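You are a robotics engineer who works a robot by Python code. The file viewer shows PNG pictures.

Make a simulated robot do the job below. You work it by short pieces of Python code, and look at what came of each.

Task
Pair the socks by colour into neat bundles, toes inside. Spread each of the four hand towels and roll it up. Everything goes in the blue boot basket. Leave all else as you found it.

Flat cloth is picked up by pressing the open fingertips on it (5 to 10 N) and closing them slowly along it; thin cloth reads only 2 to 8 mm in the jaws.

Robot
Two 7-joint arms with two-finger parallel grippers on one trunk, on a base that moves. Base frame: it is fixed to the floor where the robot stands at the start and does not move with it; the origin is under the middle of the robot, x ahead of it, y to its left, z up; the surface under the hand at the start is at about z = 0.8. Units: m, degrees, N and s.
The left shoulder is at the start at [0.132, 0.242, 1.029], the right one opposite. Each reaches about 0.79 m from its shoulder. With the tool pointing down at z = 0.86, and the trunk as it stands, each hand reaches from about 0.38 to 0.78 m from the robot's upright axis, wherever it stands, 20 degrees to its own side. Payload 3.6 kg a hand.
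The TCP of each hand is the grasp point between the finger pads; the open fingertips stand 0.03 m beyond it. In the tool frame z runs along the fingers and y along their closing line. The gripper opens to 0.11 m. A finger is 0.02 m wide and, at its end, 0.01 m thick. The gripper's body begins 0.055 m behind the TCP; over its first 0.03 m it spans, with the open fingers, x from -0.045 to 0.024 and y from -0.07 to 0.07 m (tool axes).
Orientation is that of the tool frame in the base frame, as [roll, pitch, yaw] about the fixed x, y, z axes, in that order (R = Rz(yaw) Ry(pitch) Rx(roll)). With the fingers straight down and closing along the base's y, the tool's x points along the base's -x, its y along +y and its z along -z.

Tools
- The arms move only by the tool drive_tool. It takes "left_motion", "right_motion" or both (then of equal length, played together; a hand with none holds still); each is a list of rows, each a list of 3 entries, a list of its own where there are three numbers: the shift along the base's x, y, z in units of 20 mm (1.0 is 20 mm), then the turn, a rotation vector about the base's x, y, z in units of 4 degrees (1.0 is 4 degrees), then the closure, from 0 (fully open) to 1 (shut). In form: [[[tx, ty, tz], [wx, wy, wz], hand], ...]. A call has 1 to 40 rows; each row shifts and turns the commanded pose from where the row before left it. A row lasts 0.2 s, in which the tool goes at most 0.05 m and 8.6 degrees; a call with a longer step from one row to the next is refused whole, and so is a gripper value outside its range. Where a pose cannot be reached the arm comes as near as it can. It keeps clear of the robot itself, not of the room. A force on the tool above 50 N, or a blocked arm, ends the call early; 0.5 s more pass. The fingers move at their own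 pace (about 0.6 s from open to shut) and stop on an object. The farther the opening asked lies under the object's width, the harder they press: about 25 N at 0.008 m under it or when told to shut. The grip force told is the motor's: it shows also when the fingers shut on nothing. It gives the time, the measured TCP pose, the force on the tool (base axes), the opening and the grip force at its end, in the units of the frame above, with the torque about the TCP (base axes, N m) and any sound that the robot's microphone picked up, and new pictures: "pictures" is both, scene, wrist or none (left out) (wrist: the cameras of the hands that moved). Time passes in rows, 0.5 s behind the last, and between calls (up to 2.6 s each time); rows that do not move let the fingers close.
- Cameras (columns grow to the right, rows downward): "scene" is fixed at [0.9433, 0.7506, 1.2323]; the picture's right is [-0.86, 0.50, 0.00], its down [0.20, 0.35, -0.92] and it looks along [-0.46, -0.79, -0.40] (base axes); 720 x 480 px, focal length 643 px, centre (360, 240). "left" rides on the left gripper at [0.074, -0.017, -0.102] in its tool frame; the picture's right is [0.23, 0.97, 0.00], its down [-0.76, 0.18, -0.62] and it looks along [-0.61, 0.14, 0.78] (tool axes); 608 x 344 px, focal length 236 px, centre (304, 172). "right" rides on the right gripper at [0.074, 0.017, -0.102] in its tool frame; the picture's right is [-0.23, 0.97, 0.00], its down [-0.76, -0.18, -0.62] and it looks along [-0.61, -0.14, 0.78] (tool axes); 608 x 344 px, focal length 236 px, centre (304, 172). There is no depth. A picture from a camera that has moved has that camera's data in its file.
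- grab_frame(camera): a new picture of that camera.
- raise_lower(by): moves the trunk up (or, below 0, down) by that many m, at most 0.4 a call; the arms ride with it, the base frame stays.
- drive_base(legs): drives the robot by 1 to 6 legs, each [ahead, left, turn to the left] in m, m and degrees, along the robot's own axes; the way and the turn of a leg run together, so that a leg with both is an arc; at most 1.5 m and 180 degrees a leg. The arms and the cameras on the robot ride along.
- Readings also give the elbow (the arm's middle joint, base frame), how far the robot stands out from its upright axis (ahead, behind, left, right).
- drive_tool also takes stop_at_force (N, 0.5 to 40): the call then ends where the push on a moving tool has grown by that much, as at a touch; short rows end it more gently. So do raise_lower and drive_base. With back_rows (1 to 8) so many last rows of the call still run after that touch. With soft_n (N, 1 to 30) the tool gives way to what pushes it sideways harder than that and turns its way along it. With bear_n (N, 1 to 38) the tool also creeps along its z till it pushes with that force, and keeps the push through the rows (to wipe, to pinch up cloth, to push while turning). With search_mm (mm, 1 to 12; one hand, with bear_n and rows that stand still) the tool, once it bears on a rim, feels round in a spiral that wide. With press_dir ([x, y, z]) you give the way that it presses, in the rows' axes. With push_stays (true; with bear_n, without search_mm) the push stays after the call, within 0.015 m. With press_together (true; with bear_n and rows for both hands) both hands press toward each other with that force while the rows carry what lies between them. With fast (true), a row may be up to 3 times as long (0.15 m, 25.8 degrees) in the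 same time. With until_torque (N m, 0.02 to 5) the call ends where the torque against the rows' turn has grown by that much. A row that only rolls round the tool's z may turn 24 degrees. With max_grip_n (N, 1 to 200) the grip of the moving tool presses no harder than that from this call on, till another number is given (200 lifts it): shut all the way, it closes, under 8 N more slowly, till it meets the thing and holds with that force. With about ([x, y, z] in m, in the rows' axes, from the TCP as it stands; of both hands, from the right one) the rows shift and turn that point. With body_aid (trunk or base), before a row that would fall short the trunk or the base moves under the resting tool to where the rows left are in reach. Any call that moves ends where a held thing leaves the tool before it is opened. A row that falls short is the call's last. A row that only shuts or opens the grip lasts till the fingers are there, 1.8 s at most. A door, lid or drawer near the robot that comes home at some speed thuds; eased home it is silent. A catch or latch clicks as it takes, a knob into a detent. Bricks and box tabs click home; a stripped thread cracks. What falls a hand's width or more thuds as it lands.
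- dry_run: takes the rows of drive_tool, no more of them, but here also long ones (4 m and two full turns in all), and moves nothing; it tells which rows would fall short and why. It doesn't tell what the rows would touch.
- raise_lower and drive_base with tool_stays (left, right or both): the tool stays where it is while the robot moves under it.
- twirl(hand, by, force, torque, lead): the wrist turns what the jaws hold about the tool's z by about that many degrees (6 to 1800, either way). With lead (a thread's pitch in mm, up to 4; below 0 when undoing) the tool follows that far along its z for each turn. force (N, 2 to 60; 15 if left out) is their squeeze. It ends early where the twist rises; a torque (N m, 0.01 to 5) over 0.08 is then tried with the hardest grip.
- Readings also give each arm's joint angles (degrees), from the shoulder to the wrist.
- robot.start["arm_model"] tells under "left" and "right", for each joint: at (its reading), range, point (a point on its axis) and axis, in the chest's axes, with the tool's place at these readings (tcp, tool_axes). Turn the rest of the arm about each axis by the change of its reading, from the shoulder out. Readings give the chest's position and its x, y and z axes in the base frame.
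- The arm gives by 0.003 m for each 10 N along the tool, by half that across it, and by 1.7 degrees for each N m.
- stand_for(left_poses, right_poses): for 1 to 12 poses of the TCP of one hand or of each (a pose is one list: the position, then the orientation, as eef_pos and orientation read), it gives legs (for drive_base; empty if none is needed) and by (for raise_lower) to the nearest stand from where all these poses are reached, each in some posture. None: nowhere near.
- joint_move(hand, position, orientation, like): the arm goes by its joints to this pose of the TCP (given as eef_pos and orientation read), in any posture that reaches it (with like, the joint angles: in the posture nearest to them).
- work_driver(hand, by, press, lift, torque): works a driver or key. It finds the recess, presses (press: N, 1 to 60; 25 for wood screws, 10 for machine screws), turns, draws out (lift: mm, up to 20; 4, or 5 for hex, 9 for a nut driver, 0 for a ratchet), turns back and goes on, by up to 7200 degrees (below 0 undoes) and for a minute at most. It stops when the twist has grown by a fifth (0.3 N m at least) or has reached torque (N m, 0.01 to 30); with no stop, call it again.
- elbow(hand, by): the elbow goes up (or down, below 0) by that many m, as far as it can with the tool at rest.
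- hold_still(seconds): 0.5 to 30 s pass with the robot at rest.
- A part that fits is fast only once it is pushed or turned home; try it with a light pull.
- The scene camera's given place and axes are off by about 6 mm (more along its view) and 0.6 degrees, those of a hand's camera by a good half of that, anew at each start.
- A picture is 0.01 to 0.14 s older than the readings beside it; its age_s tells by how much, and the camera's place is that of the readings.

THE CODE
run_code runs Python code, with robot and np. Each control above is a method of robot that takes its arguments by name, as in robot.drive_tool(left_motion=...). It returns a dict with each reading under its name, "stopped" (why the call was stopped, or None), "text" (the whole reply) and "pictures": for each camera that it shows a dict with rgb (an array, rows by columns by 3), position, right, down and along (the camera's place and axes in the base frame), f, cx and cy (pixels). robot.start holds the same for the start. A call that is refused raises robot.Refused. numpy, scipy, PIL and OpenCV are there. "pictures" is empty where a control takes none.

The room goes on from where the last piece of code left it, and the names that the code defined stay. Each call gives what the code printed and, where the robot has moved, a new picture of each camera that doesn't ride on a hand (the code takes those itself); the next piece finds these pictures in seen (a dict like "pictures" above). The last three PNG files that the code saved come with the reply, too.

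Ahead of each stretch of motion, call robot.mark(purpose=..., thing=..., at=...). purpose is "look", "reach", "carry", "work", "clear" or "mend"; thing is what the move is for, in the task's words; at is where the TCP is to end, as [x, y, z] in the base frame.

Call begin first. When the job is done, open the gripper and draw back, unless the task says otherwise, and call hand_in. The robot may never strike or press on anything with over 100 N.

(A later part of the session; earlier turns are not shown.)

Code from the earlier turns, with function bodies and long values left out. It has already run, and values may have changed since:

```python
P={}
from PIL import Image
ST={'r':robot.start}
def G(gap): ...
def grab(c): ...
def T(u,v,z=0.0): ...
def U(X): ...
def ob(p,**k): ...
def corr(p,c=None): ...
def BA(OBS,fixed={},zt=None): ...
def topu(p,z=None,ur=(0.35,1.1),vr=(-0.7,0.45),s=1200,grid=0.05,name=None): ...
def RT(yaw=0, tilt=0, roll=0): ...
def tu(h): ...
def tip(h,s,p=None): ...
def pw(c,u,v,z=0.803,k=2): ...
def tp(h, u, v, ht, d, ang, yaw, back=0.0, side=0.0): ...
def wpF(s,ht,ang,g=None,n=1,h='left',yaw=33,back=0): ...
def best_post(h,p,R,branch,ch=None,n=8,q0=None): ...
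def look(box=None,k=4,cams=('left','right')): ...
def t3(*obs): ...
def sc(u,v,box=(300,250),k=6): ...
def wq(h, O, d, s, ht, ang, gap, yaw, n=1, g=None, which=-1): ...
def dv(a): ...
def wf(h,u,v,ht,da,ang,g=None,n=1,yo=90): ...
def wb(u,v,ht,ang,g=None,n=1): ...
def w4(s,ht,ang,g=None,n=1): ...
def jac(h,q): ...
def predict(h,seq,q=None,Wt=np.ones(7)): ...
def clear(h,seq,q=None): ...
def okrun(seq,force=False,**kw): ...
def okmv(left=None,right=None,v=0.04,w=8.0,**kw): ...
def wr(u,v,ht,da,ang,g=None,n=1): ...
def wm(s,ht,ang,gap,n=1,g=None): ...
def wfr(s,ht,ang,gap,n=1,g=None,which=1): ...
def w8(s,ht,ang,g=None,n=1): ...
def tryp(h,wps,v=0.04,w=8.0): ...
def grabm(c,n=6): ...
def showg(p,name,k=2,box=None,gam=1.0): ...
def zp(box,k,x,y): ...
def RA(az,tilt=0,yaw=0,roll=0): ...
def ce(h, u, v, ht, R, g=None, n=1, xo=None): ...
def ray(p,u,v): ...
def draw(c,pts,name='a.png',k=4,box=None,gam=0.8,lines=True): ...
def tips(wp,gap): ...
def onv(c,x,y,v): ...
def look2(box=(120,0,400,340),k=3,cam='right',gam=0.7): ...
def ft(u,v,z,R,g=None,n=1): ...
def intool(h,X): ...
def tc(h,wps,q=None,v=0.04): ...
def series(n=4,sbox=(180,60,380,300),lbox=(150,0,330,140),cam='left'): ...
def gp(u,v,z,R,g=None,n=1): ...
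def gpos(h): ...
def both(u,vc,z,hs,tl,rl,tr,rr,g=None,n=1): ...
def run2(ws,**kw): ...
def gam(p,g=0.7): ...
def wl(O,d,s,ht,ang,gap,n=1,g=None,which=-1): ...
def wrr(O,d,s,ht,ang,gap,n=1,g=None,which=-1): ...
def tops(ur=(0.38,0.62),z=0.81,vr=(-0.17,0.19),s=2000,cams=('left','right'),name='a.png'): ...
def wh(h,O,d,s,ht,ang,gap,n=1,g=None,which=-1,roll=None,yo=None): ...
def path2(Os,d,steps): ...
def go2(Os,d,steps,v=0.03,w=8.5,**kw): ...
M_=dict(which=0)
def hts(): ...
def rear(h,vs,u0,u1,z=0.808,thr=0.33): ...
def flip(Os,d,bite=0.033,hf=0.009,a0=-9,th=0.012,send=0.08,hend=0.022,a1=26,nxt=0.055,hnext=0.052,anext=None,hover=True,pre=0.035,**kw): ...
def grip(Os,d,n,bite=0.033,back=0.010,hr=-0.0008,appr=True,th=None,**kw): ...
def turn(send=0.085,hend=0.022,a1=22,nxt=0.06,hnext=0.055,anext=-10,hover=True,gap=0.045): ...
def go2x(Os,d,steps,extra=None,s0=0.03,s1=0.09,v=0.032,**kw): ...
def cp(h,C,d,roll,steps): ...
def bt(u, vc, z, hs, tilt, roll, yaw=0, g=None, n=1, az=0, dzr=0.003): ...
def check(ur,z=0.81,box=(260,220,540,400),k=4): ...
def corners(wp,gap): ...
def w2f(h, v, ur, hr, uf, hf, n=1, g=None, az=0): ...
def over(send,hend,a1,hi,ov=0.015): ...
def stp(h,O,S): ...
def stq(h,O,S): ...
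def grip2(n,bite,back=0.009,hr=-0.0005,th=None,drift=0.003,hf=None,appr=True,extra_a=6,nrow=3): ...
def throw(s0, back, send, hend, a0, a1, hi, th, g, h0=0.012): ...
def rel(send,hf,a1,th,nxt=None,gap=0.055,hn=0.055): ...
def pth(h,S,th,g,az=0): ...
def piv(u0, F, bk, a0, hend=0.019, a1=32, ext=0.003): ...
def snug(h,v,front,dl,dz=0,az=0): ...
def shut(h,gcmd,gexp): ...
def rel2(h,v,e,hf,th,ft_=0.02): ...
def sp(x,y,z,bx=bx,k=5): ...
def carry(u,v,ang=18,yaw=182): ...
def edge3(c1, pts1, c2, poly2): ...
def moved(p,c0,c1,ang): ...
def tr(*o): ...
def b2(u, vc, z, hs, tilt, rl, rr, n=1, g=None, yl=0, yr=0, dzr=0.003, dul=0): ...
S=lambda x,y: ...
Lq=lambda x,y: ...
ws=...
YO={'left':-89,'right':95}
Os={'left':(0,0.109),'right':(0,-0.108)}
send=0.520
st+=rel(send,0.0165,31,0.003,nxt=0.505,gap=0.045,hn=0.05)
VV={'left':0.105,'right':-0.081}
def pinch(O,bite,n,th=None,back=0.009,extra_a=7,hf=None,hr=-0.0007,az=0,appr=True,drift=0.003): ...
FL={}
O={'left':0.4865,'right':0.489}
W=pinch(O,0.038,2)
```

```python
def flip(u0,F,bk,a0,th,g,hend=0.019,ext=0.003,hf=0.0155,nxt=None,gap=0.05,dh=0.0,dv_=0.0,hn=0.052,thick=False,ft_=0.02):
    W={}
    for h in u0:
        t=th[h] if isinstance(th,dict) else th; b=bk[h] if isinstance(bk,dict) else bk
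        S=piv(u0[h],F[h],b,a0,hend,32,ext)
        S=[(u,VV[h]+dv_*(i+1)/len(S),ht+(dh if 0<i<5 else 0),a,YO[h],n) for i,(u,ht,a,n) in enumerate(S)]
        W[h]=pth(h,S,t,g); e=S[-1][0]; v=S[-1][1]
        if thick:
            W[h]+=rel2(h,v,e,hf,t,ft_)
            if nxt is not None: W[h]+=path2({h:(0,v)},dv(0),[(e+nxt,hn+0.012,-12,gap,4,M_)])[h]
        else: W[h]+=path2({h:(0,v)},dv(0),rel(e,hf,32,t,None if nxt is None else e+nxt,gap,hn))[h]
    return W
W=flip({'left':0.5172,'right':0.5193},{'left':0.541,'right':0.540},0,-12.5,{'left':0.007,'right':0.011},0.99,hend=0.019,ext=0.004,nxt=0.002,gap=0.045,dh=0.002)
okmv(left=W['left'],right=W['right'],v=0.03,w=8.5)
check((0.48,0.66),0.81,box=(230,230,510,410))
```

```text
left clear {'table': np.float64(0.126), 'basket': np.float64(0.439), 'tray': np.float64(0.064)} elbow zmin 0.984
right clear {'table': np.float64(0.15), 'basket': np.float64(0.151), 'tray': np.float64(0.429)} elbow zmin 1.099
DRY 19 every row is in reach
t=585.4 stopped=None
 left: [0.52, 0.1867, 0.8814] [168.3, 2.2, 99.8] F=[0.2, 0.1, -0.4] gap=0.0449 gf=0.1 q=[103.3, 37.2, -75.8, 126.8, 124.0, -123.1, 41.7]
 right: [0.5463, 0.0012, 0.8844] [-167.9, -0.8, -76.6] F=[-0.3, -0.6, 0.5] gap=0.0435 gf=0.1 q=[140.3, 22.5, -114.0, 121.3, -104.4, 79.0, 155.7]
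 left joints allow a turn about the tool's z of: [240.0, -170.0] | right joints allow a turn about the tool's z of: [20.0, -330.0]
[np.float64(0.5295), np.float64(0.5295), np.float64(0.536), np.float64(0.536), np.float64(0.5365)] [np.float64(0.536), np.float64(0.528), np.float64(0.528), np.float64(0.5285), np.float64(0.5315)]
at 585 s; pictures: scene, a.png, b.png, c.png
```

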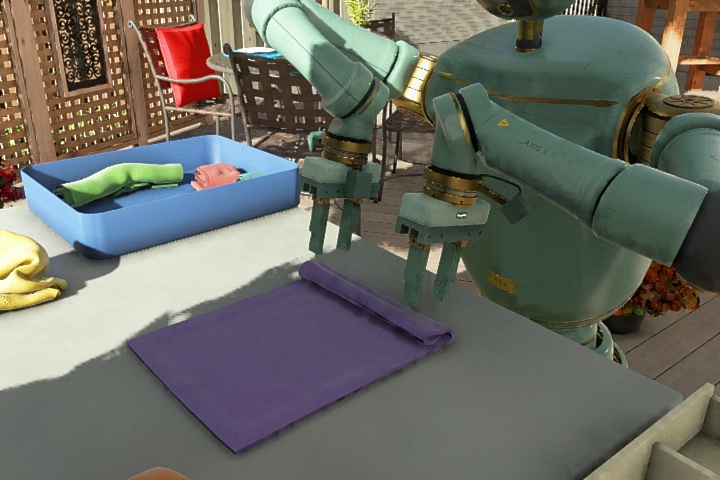

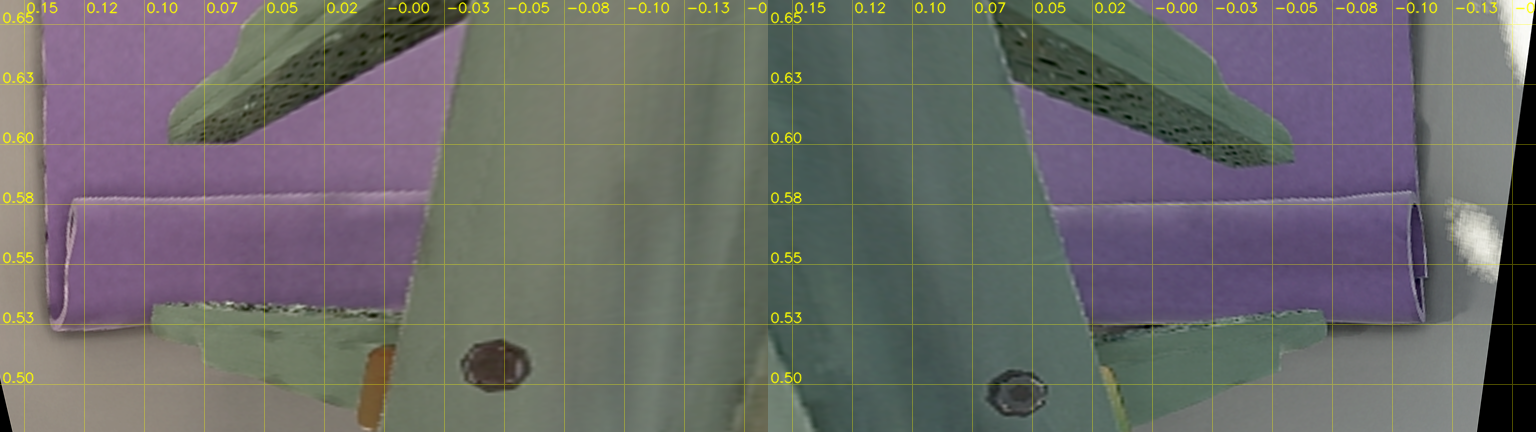

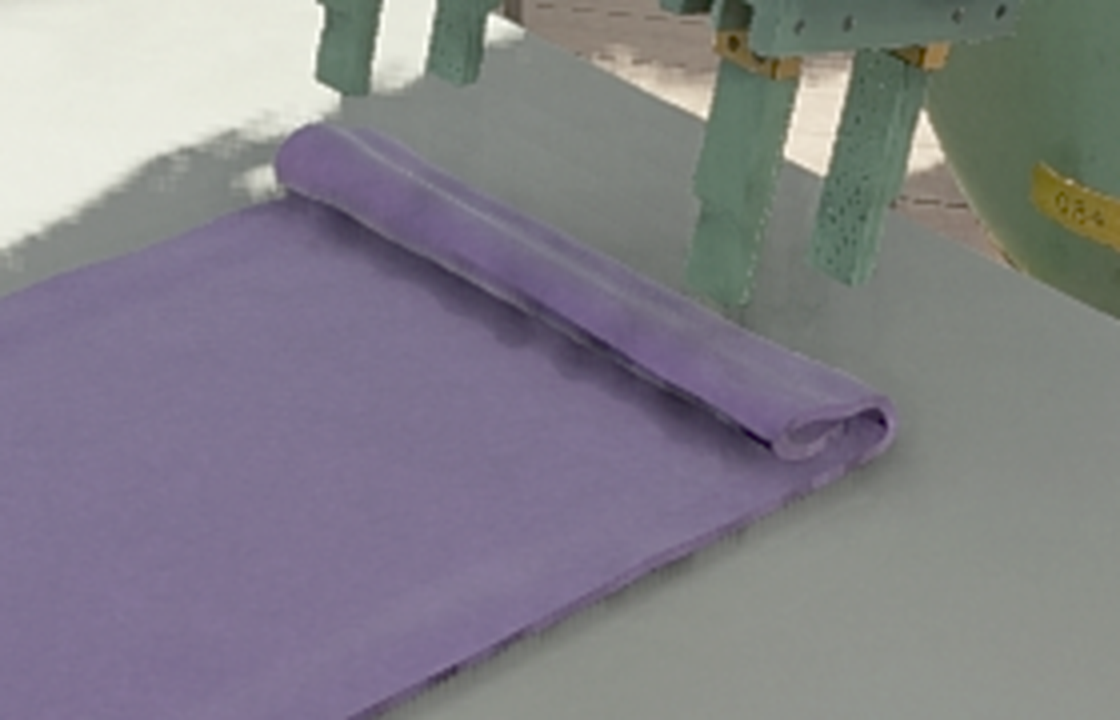

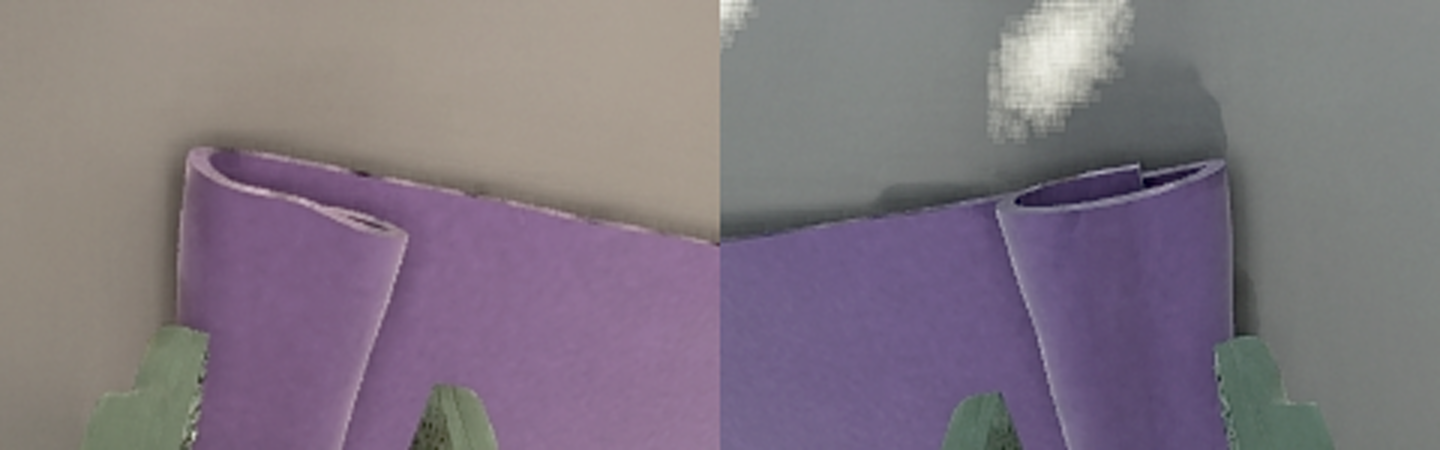

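```python
VV={'left':0.106,'right':-0.080}
O={'left':0.5235,'right':0.525}
W=pinch(O,0.036,3,extra_a=8,hr=-0.0009)
okmv(left=W['left'],right=W['right'],v=0.03,w=8.5)
hts(); print(FL)
check((0.48,0.66),0.81,box=(230,230,510,410))
```

```text
left clear {'table': np.float64(0.108), 'basket': np.float64(0.443), 'tray': np.float64(0.047)} elbow zmin 0.967
right clear {'table': np.float64(0.159), 'basket': np.float64(0.166), 'tray': np.float64(0.431)} elbow zmin 1.148
DRY 11 every row is in reach
t=589.1 stopped=None
 left: [0.5184, 0.1859, 0.8367] [161.5, 2.3, 99.5] F=[-1.4, -1.2, 4.1] gap=0.009 gf=15.7 q=[95.5, 37.9, -78.1, 132.0, 107.7, -121.5, 43.0]
 right: [0.5481, 0.0017, 0.8402] [-161.9, -1.5, -76.4] F=[-1.1, 0.3, 2.3] gap=0.0088 gf=14.4 q=[133.9, 21.3, -116.0, 125.2, -120.7, 79.0, 166.1]
 left joints allow a turn about the tool's z of: [230.0, -130.0] | right joints allow a turn about the tool's z of: [40.0, -350.0]
left rear [0.5456 0.1052 0.0058] front [0.5542 0.1054 0.0087]
right rear [ 0.5474 -0.0806  0.0063] front [ 0.5557 -0.0798  0.0091]
{'left': {'th': 0.011800000000000001, 'a': np.float64(-18.499224798921496), 's0': 0.027099999999999992, 'g': 0.9654545454545455, 'u0': 0.5506}, 'right': {'th': 0.011800000000000001, 'a': np.float64(-18.162726813016242), 's0': 0.027099999999999992, 'g': 0.9654545454545455, 'u0': 0.5521}}
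[np.float64(0.5755), np.float64(0.5785), None, None, None] [np.float64(0.548), np.float64(0.5445), np.float64(0.589), np.float64(0.549), np.float64(0.5755)]
at 589 s; pictures: scene, a.png, b.png, c.png
```

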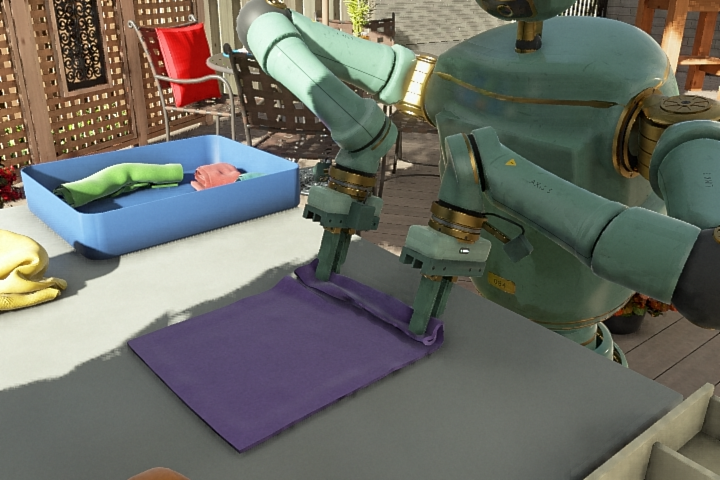

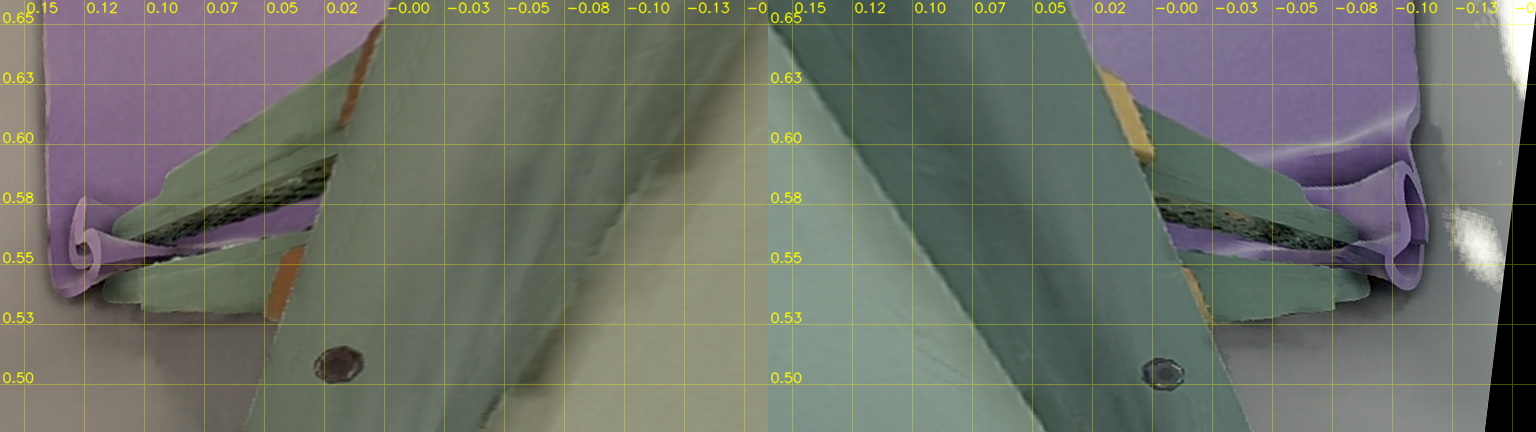

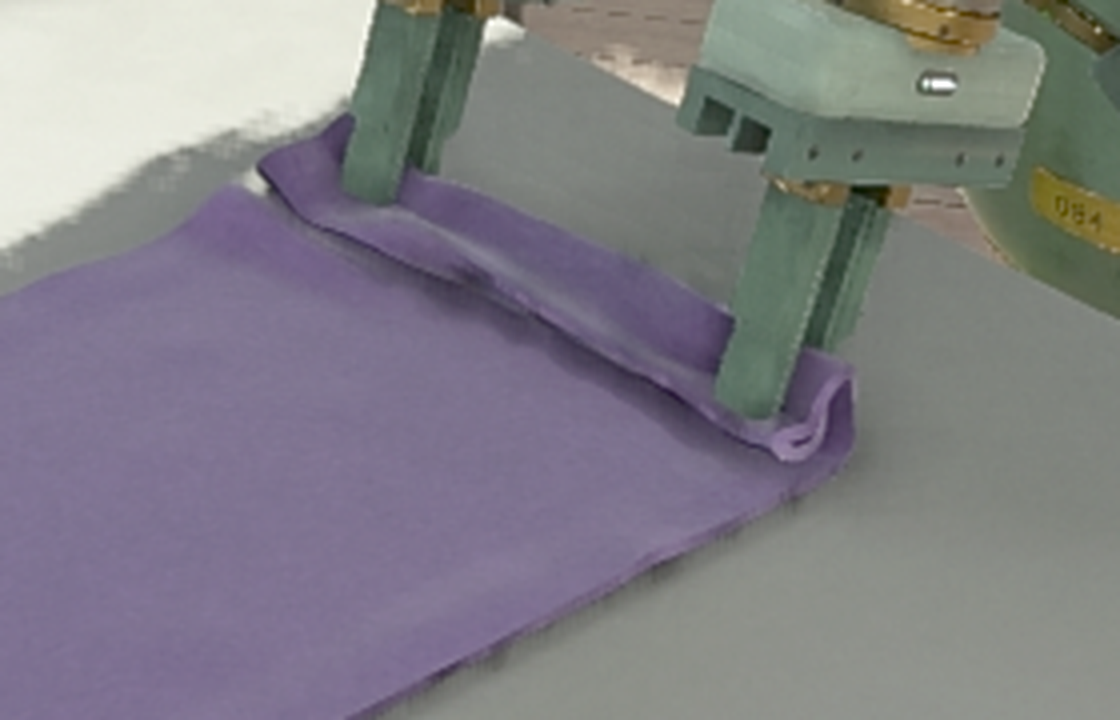

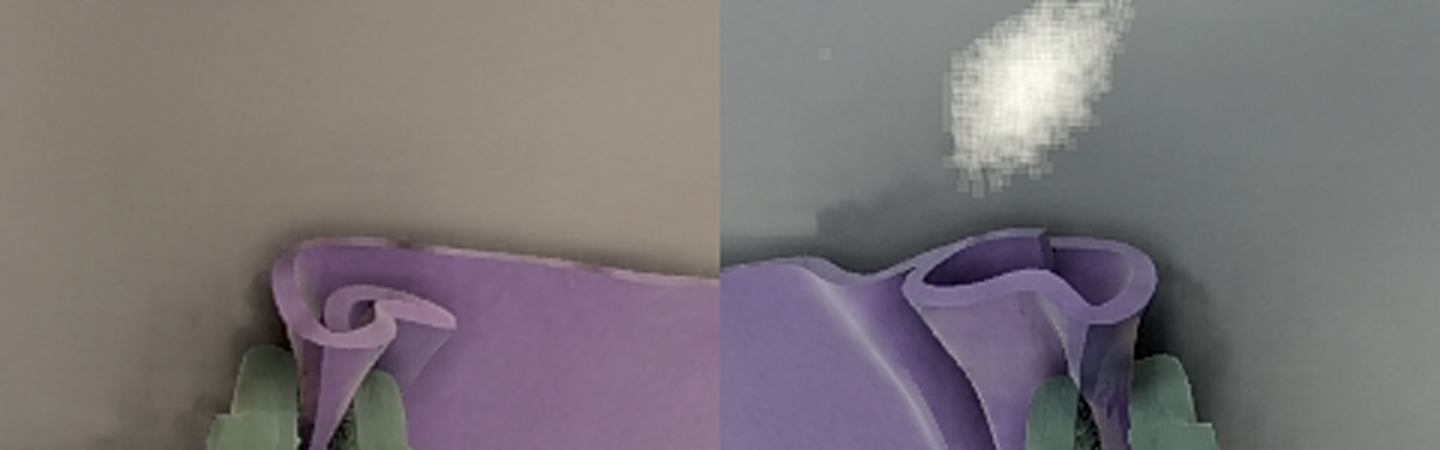

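```python
W=flip({'left':0.550,'right':0.5515},{'left':0.577,'right':0.587},{'left':0.052,'right':0.059},-18,0.009,0.99,hend=0.020,ext=0.0,nxt=0.0,gap=0.045,dv_=0.003,hf=0.0165)
okmv(left=W['left'],right=W['right'],v=0.03,w=8.5)
check((0.46,0.64),0.812,box=(230,220,510,400))
```

```text
left clear {'table': np.float64(0.122), 'basket': np.float64(0.443), 'tray': np.float64(0.06)} elbow zmin 0.98
right clear {'table': np.float64(0.151), 'basket': np.float64(0.146), 'tray': np.float64(0.426)} elbow zmin 1.093
DRY 19 every row is in reach
t=593.7 stopped=None
 left: [0.4982, 0.1863, 0.8813] [168.1, 2.0, 99.4] F=[0.1, 0.0, -0.4] gap=0.0451 gf=0.1 q=[105.0, 38.4, -77.4, 131.5, 124.7, -121.8, 44.6]
 right: [0.5281, 0.0019, 0.8852] [-168.3, -1.0, -76.7] F=[-0.1, -0.3, 0.3] gap=0.0449 gf=0.1 q=[137.4, 23.1, -109.7, 124.0, -107.9, 84.0, 157.7]
 left joints allow a turn about the tool's z of: [240.0, -140.0] | right joints allow a turn about the tool's z of: [50.0, -330.0]
[np.float64(0.5095), np.float64(0.512), np.float64(0.5135), np.float64(0.5145), np.float64(0.5145)] [np.float64(0.523), np.float64(0.507), np.float64(0.5075), np.float64(0.509), np.float64(0.51)]
at 594 s; pictures: scene, a.png, b.png, c.png
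```

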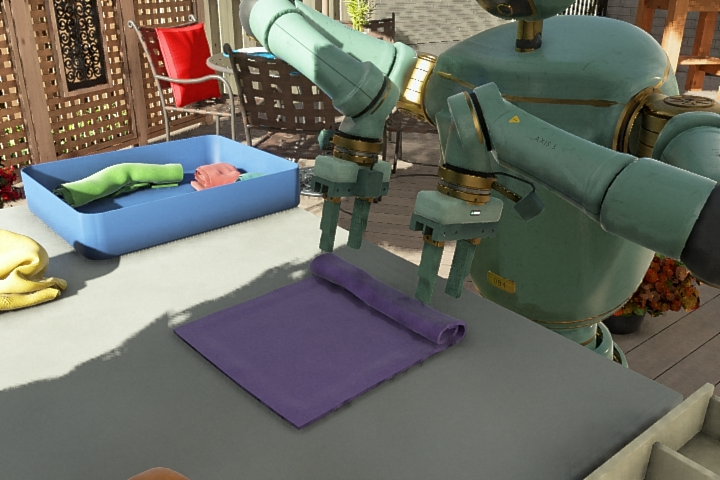

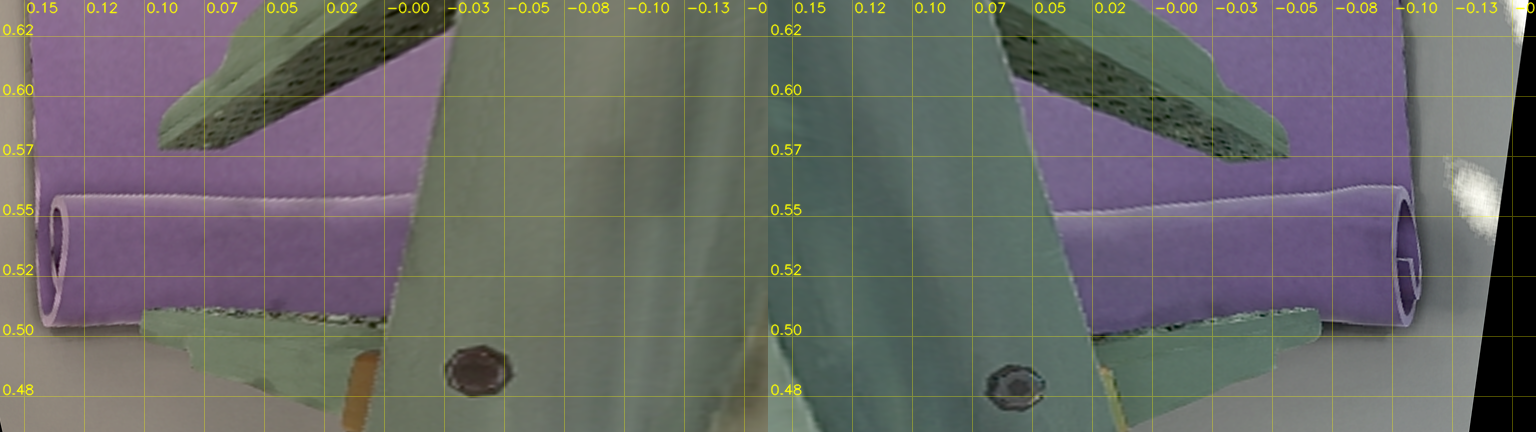

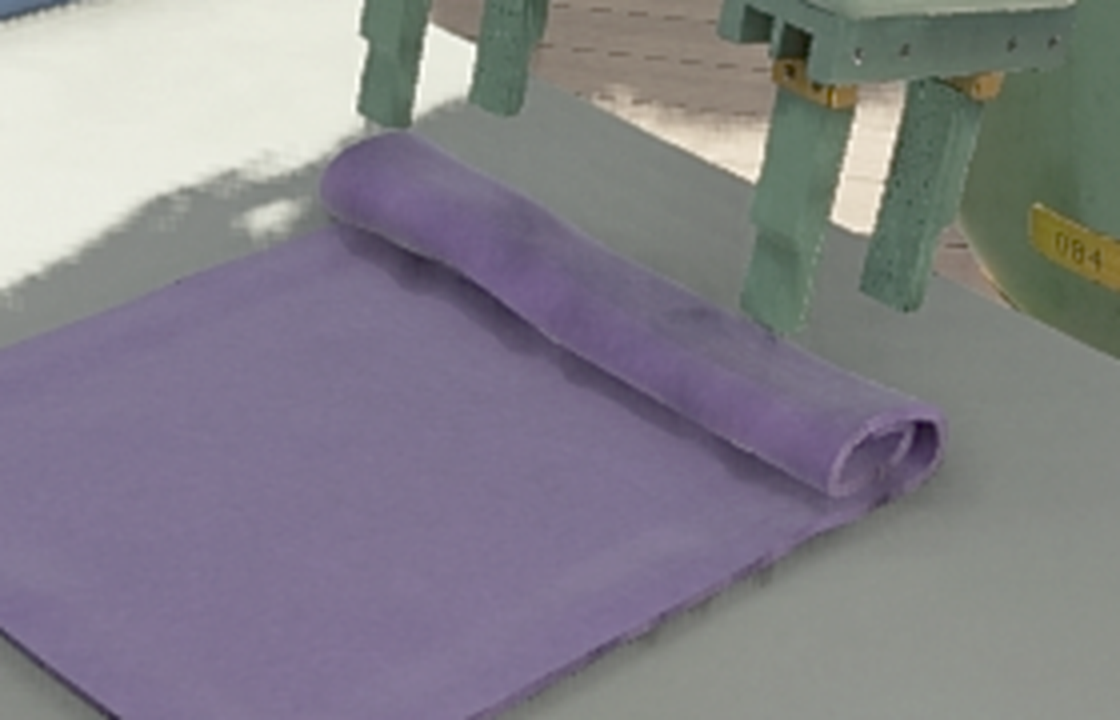

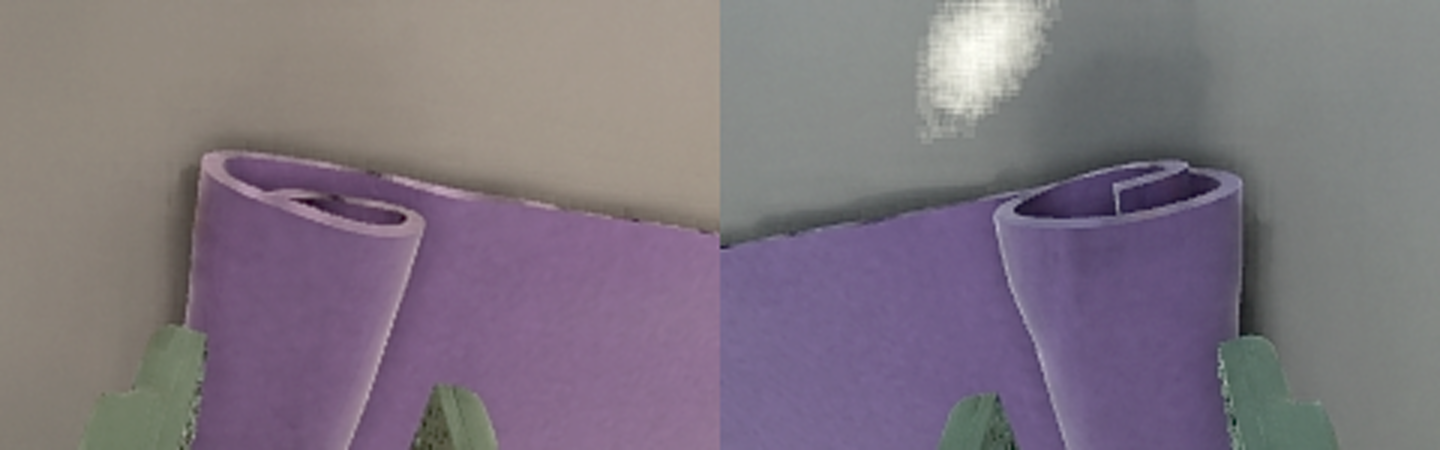

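```python
VV={'left':0.110,'right':-0.078}
O={'left':0.505,'right':0.5055}
W=pinch(O,0.039,3,extra_a=8,hr=-0.0009,hf=0.0068,th=0.012)
okmv(left=W['left'],right=W['right'],v=0.03,w=8.5)
hts()
check((0.46,0.64),0.812,box=(230,220,510,400))
```

```text
left clear {'table': np.float64(0.116), 'basket': np.float64(0.447), 'tray': np.float64(0.053)} elbow zmin 0.973
right clear {'table': np.float64(0.16), 'basket': np.float64(0.16), 'tray': np.float64(0.43)} elbow zmin 1.133
DRY 11 every row is in reach
t=597.2 stopped=None
 left: [0.5026, 0.1887, 0.8375] [162.5, 2.4, 99.7] F=[-0.6, -0.7, 6.8] gap=0.0118 gf=22.8 q=[95.9, 39.1, -78.6, 134.8, 109.4, -121.7, 45.2]
 right: [0.5316, 0.0026, 0.8397] [-163.2, -1.5, -76.5] F=[-1.3, 2.1, 3.3] gap=0.0111 gf=19.6 q=[133.2, 20.9, -114.6, 127.0, -120.6, 80.7, 167.6]
 left joints allow a turn about the tool's z of: [230.0, -130.0] | right joints allow a turn about the tool's z of: [40.0, -350.0]
left rear [0.5286 0.1102 0.0061] front [0.5398 0.1106 0.0097]
right rear [ 0.5294 -0.0774  0.0054] front [ 0.54   -0.0764  0.0086]
[np.float64(0.5345), np.float64(0.5345), np.float64(0.537), np.float64(0.5385), np.float64(0.559)] [None, np.float64(0.549), np.float64(0.5445), np.float64(0.5305), np.float64(0.534)]
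at 597 s; pictures: scene, a.png, b.png, c.png
```

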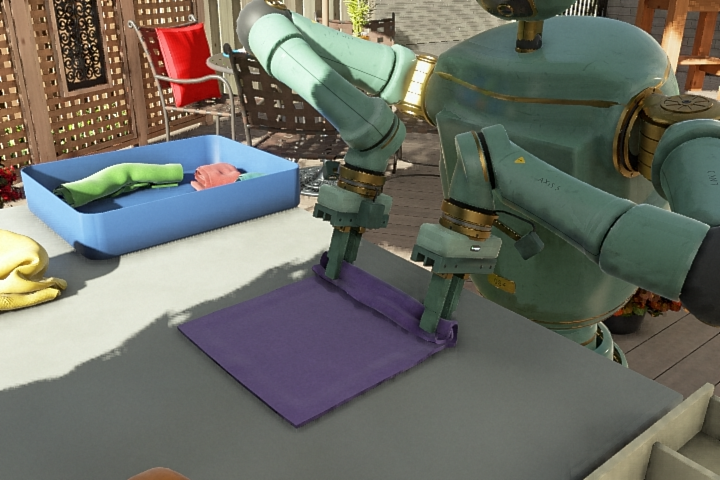

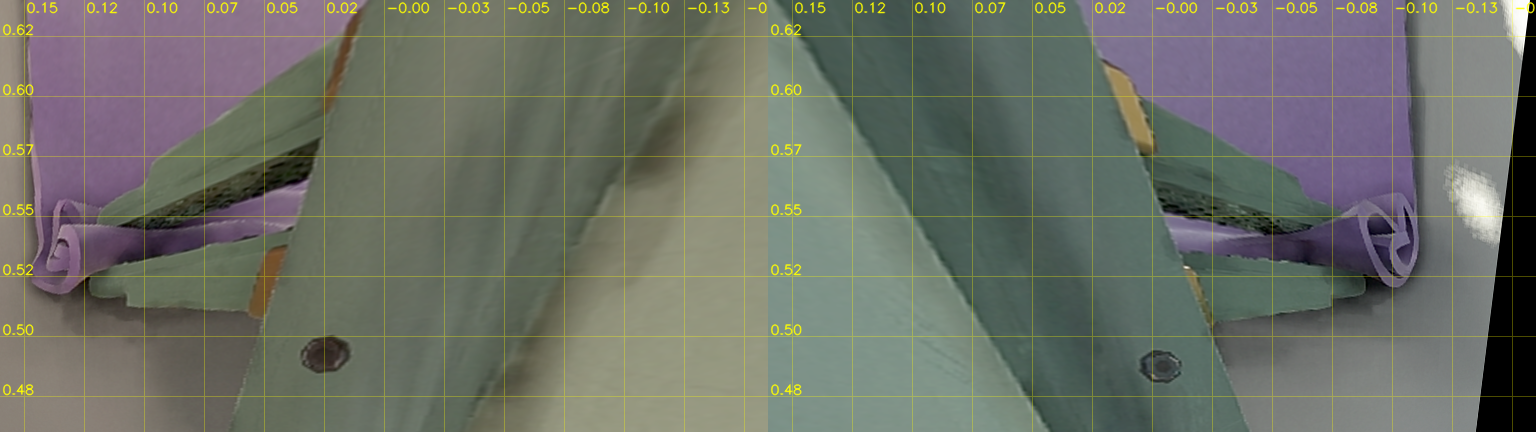

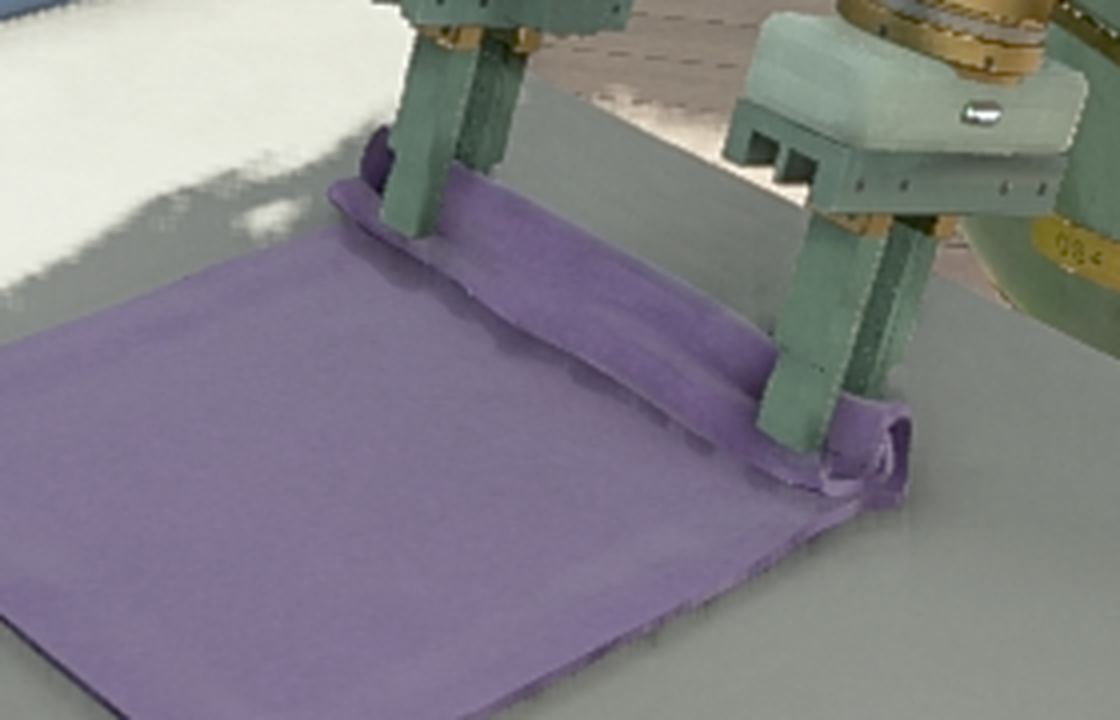

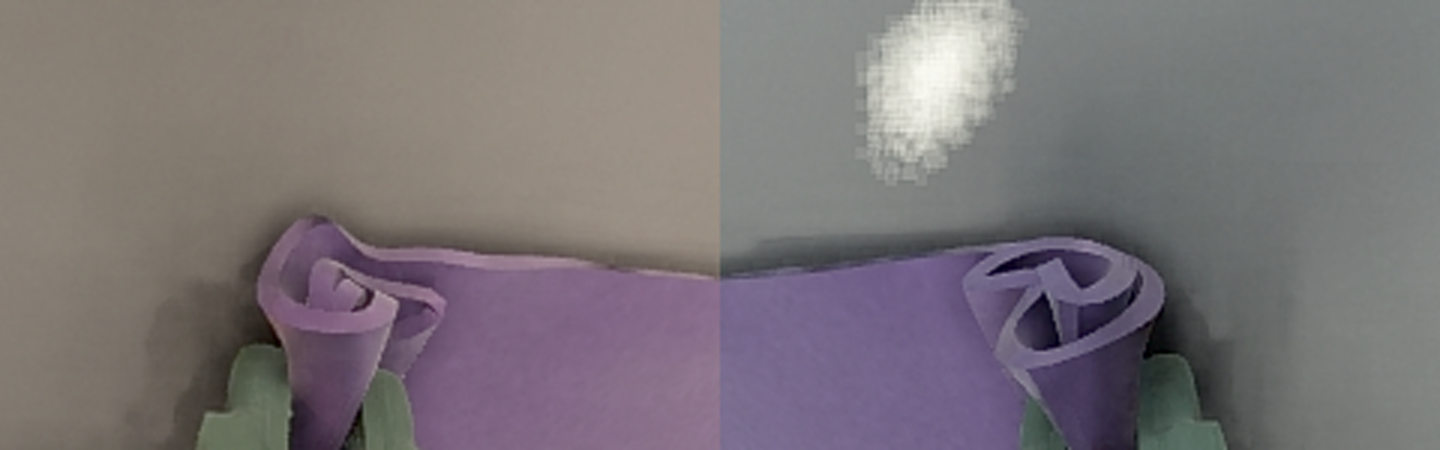

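```python
W=flip({'left':0.534,'right':0.5347},{'left':0.556,'right':0.558},{'left':0.036,'right':0.038},-17,0.0115,0.97,hend=0.0205,ext=0.001,nxt=0.0,gap=0.045,dv_=0.002,hf=0.017,hn=0.055)
okmv(left=W['left'],right=W['right'],v=0.03,w=8.5)
check((0.46,0.64),0.812,box=(230,220,510,400))
```

```text
left clear {'table': np.float64(0.124), 'basket': np.float64(0.446), 'tray': np.float64(0.062)} elbow zmin 0.982
right clear {'table': np.float64(0.151), 'basket': np.float64(0.145), 'tray': np.float64(0.425)} elbow zmin 1.092
DRY 19 every row is in reach
t=601.6 stopped=None
 left: [0.4918, 0.1889, 0.8836] [168.0, 2.4, 99.5] F=[0.2, -0.3, -0.4] gap=0.0439 gf=0.0 q=[105.4, 39.4, -77.2, 133.0, 125.1, -121.4, 45.1]
 right: [0.5216, 0.0011, 0.8876] [-167.9, -1.3, -76.7] F=[-0.3, -0.2, 0.2] gap=0.0439 gf=0.0 q=[137.5, 23.0, -108.7, 125.3, -108.5, 85.2, 158.8]
 left joints allow a turn about the tool's z of: [240.0, -140.0] | right joints allow a turn about the tool's z of: [50.0, -330.0]
[np.float64(0.5125), np.float64(0.51), np.float64(0.5105), np.float64(0.511), np.float64(0.5115)] [None, np.float64(0.512), np.float64(0.506), np.float64(0.5055), np.float64(0.5045)]
at 602 s; pictures: scene, a.png, b.png, c.png
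```

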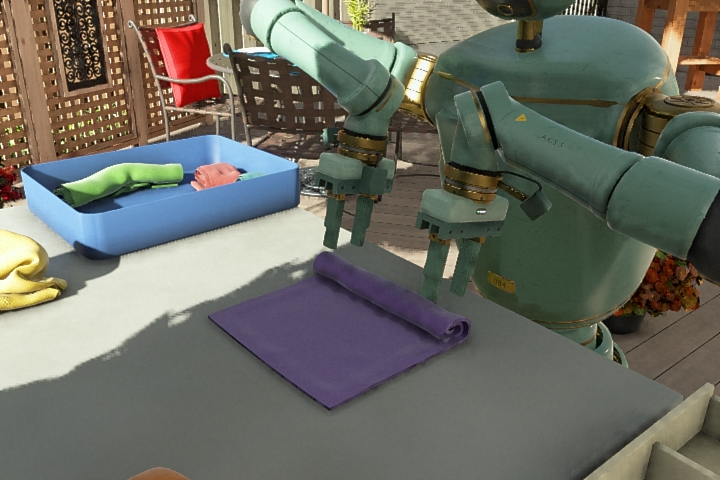

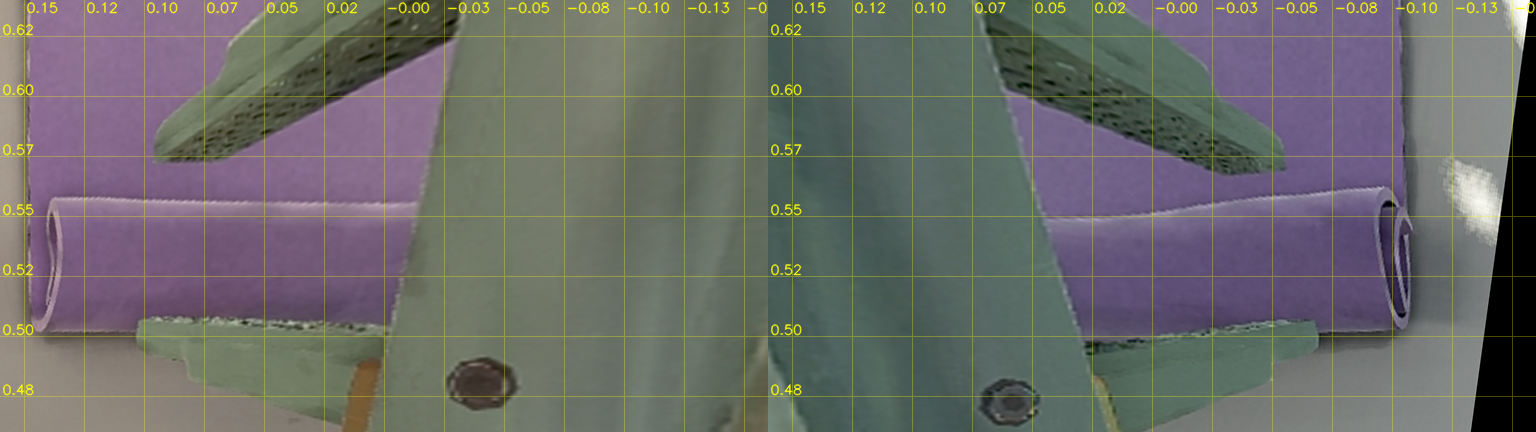

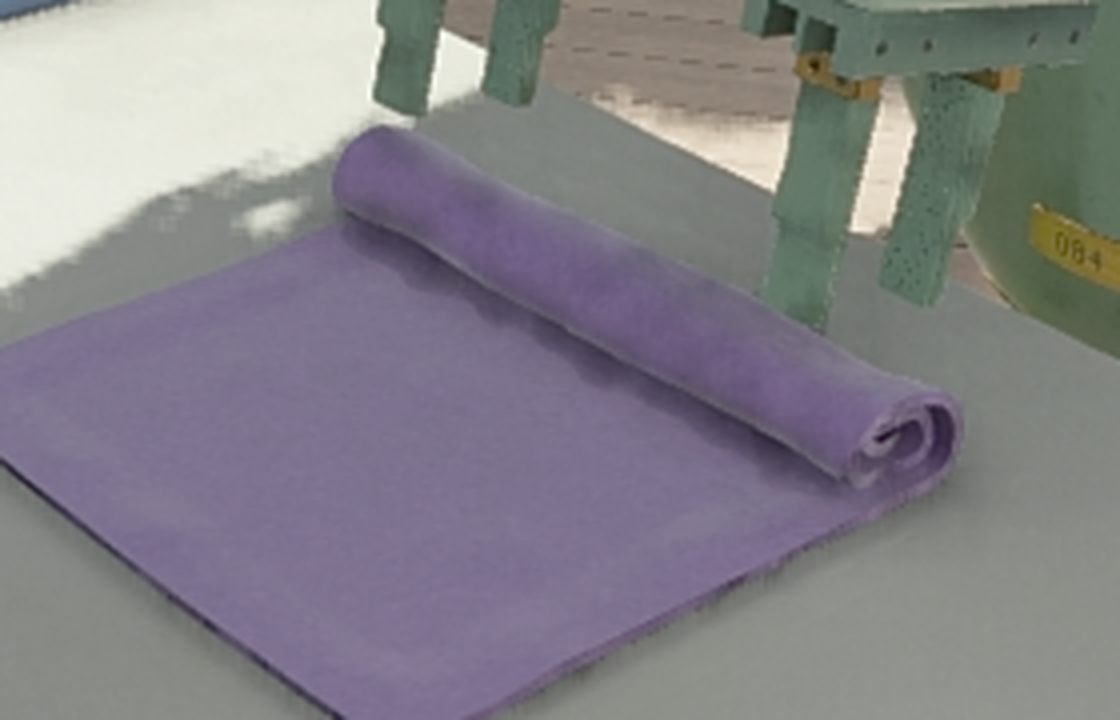

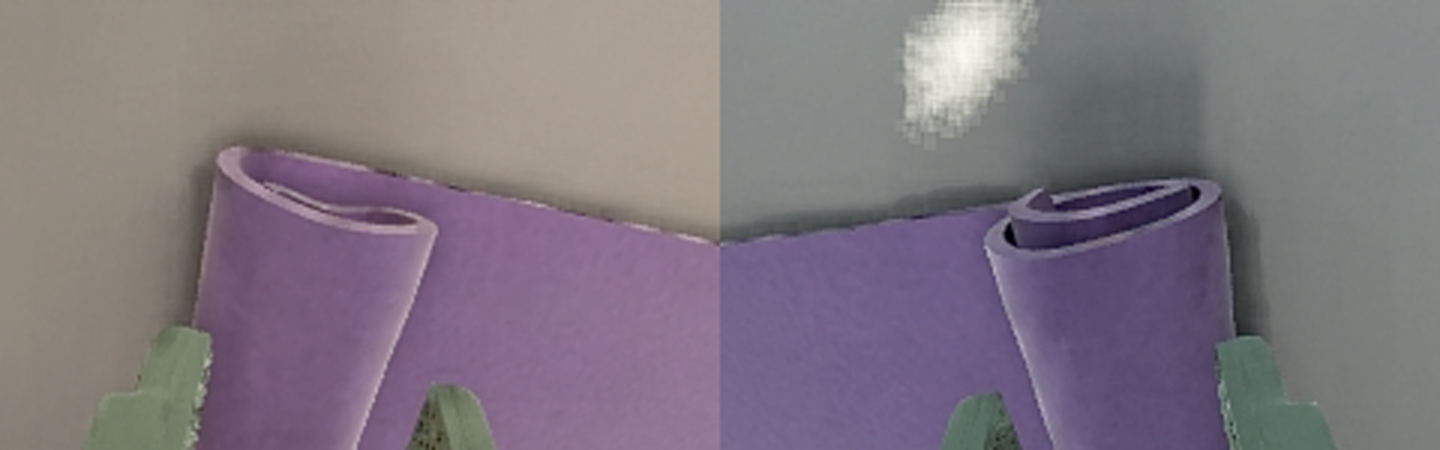

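```python
VV={'left':0.112,'right':-0.075}
O={'left':0.5025,'right':0.502}
W=pinch(O,0.041,4,extra_a=7,hr=-0.0009,hf=0.0103,th=0.015)
okmv(left=W['left'],right=W['right'],v=0.03,w=8.5)
hts()
check((0.46,0.64),0.812,box=(230,220,510,400))
```

```text
left clear {'table': np.float64(0.118), 'basket': np.float64(0.449), 'tray': np.float64(0.055)} elbow zmin 0.975
right clear {'table': np.float64(0.159), 'basket': np.float64(0.161), 'tray': np.float64(0.427)} elbow zmin 1.136
DRY 11 every row is in reach
t=604.5 stopped=stopped in row 9 (right hand): the held thing left the tool; the commanded pose is now the measured one
 left: [0.4989, 0.1891, 0.8372] [160.4, 2.0, 99.4] F=[-0.1, -1.5, 1.4] gap=0.0187 gf=4.2 q=[97.0, 39.4, -80.6, 136.8, 107.2, -121.4, 46.9]
 right: [0.5247, 0.0041, 0.842] [-160.3, -1.4, -76.2] F=[-0.7, 0.1, 4.0] gap=0.0187 gf=1.5 q=[129.5, 21.7, -110.6, 129.7, -128.0, 87.3, 168.4]
 left joints allow a turn about the tool's z of: [240.0, -130.0] | right joints allow a turn about the tool's z of: [30.0, -360.0] | stopped in row 9 (right hand): the held thing left the tool; the commanded pose is now the measured one
left rear [0.5228 0.1113 0.0048] front [0.5404 0.1118 0.0111]
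right rear [ 0.5208 -0.0751  0.0066] front [ 0.5383 -0.0733  0.0129]
[np.float64(0.5315), None, None, None, np.float64(0.534)] [None, np.float64(0.5225), np.float64(0.5315), np.float64(0.5285), np.float64(0.5315)]
at 604 s; pictures: scene, a.png, b.png, c.png
```

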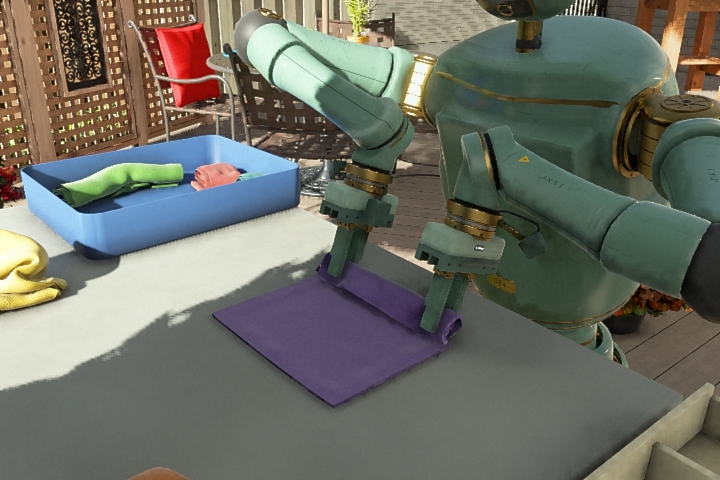

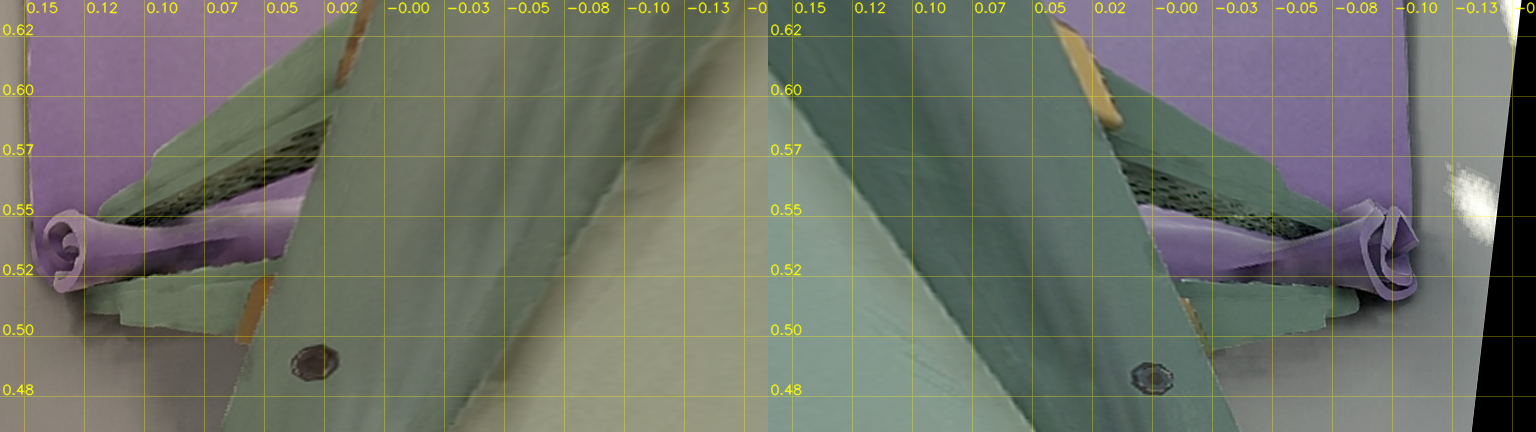

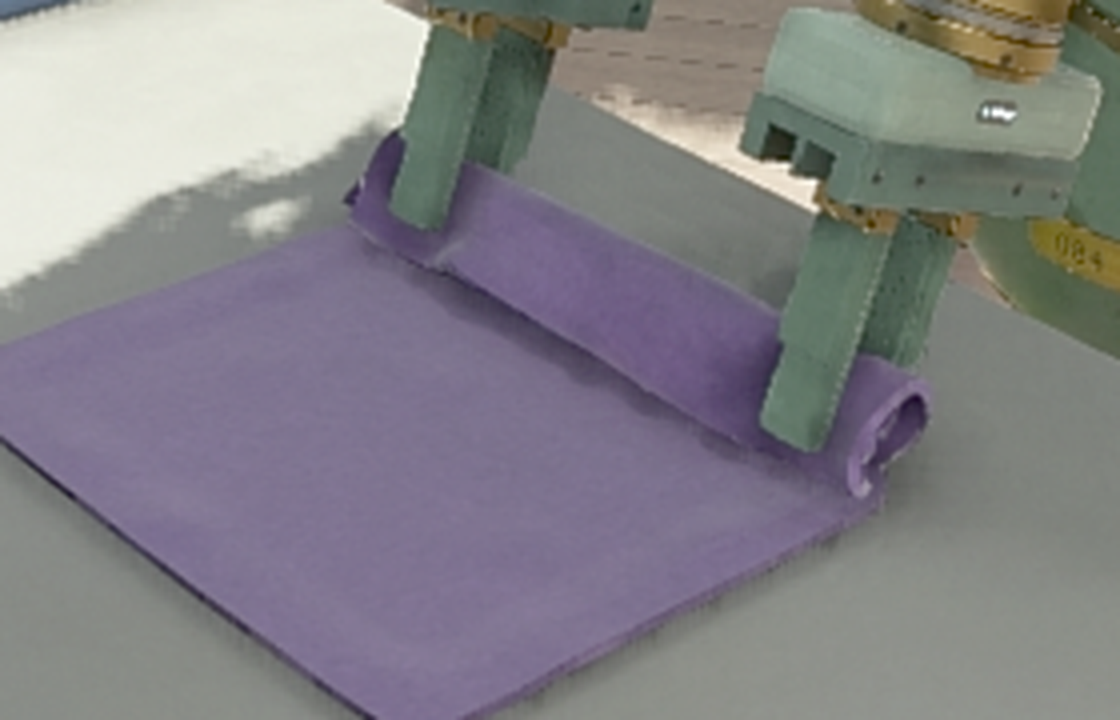

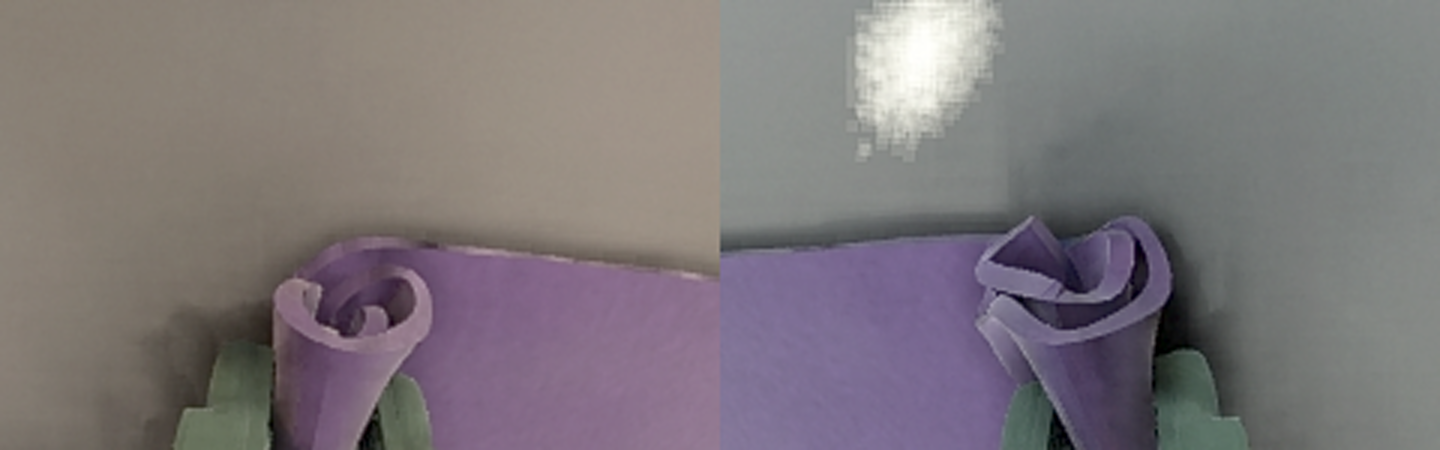

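```python
okmv(left=shut('left',0.005,0.015),right=shut('right',0.005,0.015),v=0.03,w=8.5)
hts()
check((0.46,0.64),0.812,box=(230,220,510,400))
```

```text
left clear {'table': np.float64(0.121), 'basket': np.float64(0.448), 'tray': np.float64(0.059)} elbow zmin 0.979
right clear {'table': np.float64(0.161), 'basket': np.float64(0.156), 'tray': np.float64(0.428)} elbow zmin 1.124
DRY 3 every row is in reach
t=606.6 stopped=None
 left: [0.4997, 0.1888, 0.8379] [160.5, 2.2, 99.3] F=[0.1, -2.7, 1.8] gap=0.0134 gf=18.9 q=[97.0, 39.5, -80.3, 136.7, 107.3, -121.2, 46.4]
 right: [0.5259, 0.0044, 0.8436] [-160.3, -1.3, -76.0] F=[-1.0, 0.2, 5.4] gap=0.0122 gf=17.3 q=[129.6, 21.9, -110.4, 129.6, -127.8, 87.2, 167.9]
 left joints allow a turn about the tool's z of: [240.0, -130.0] | right joints allow a turn about the tool's z of: [30.0, -360.0]
left rear [0.526  0.1108 0.0064] front [0.5387 0.1112 0.0109]
right rear [ 0.5251 -0.0746  0.0093] front [ 0.5365 -0.0734  0.0134]
[None, np.float64(0.5305), None, None, None] [None, np.float64(0.52), np.float64(0.533), np.float64(0.533), np.float64(0.5355)]
at 607 s; pictures: scene, a.png, b.png, c.png
```

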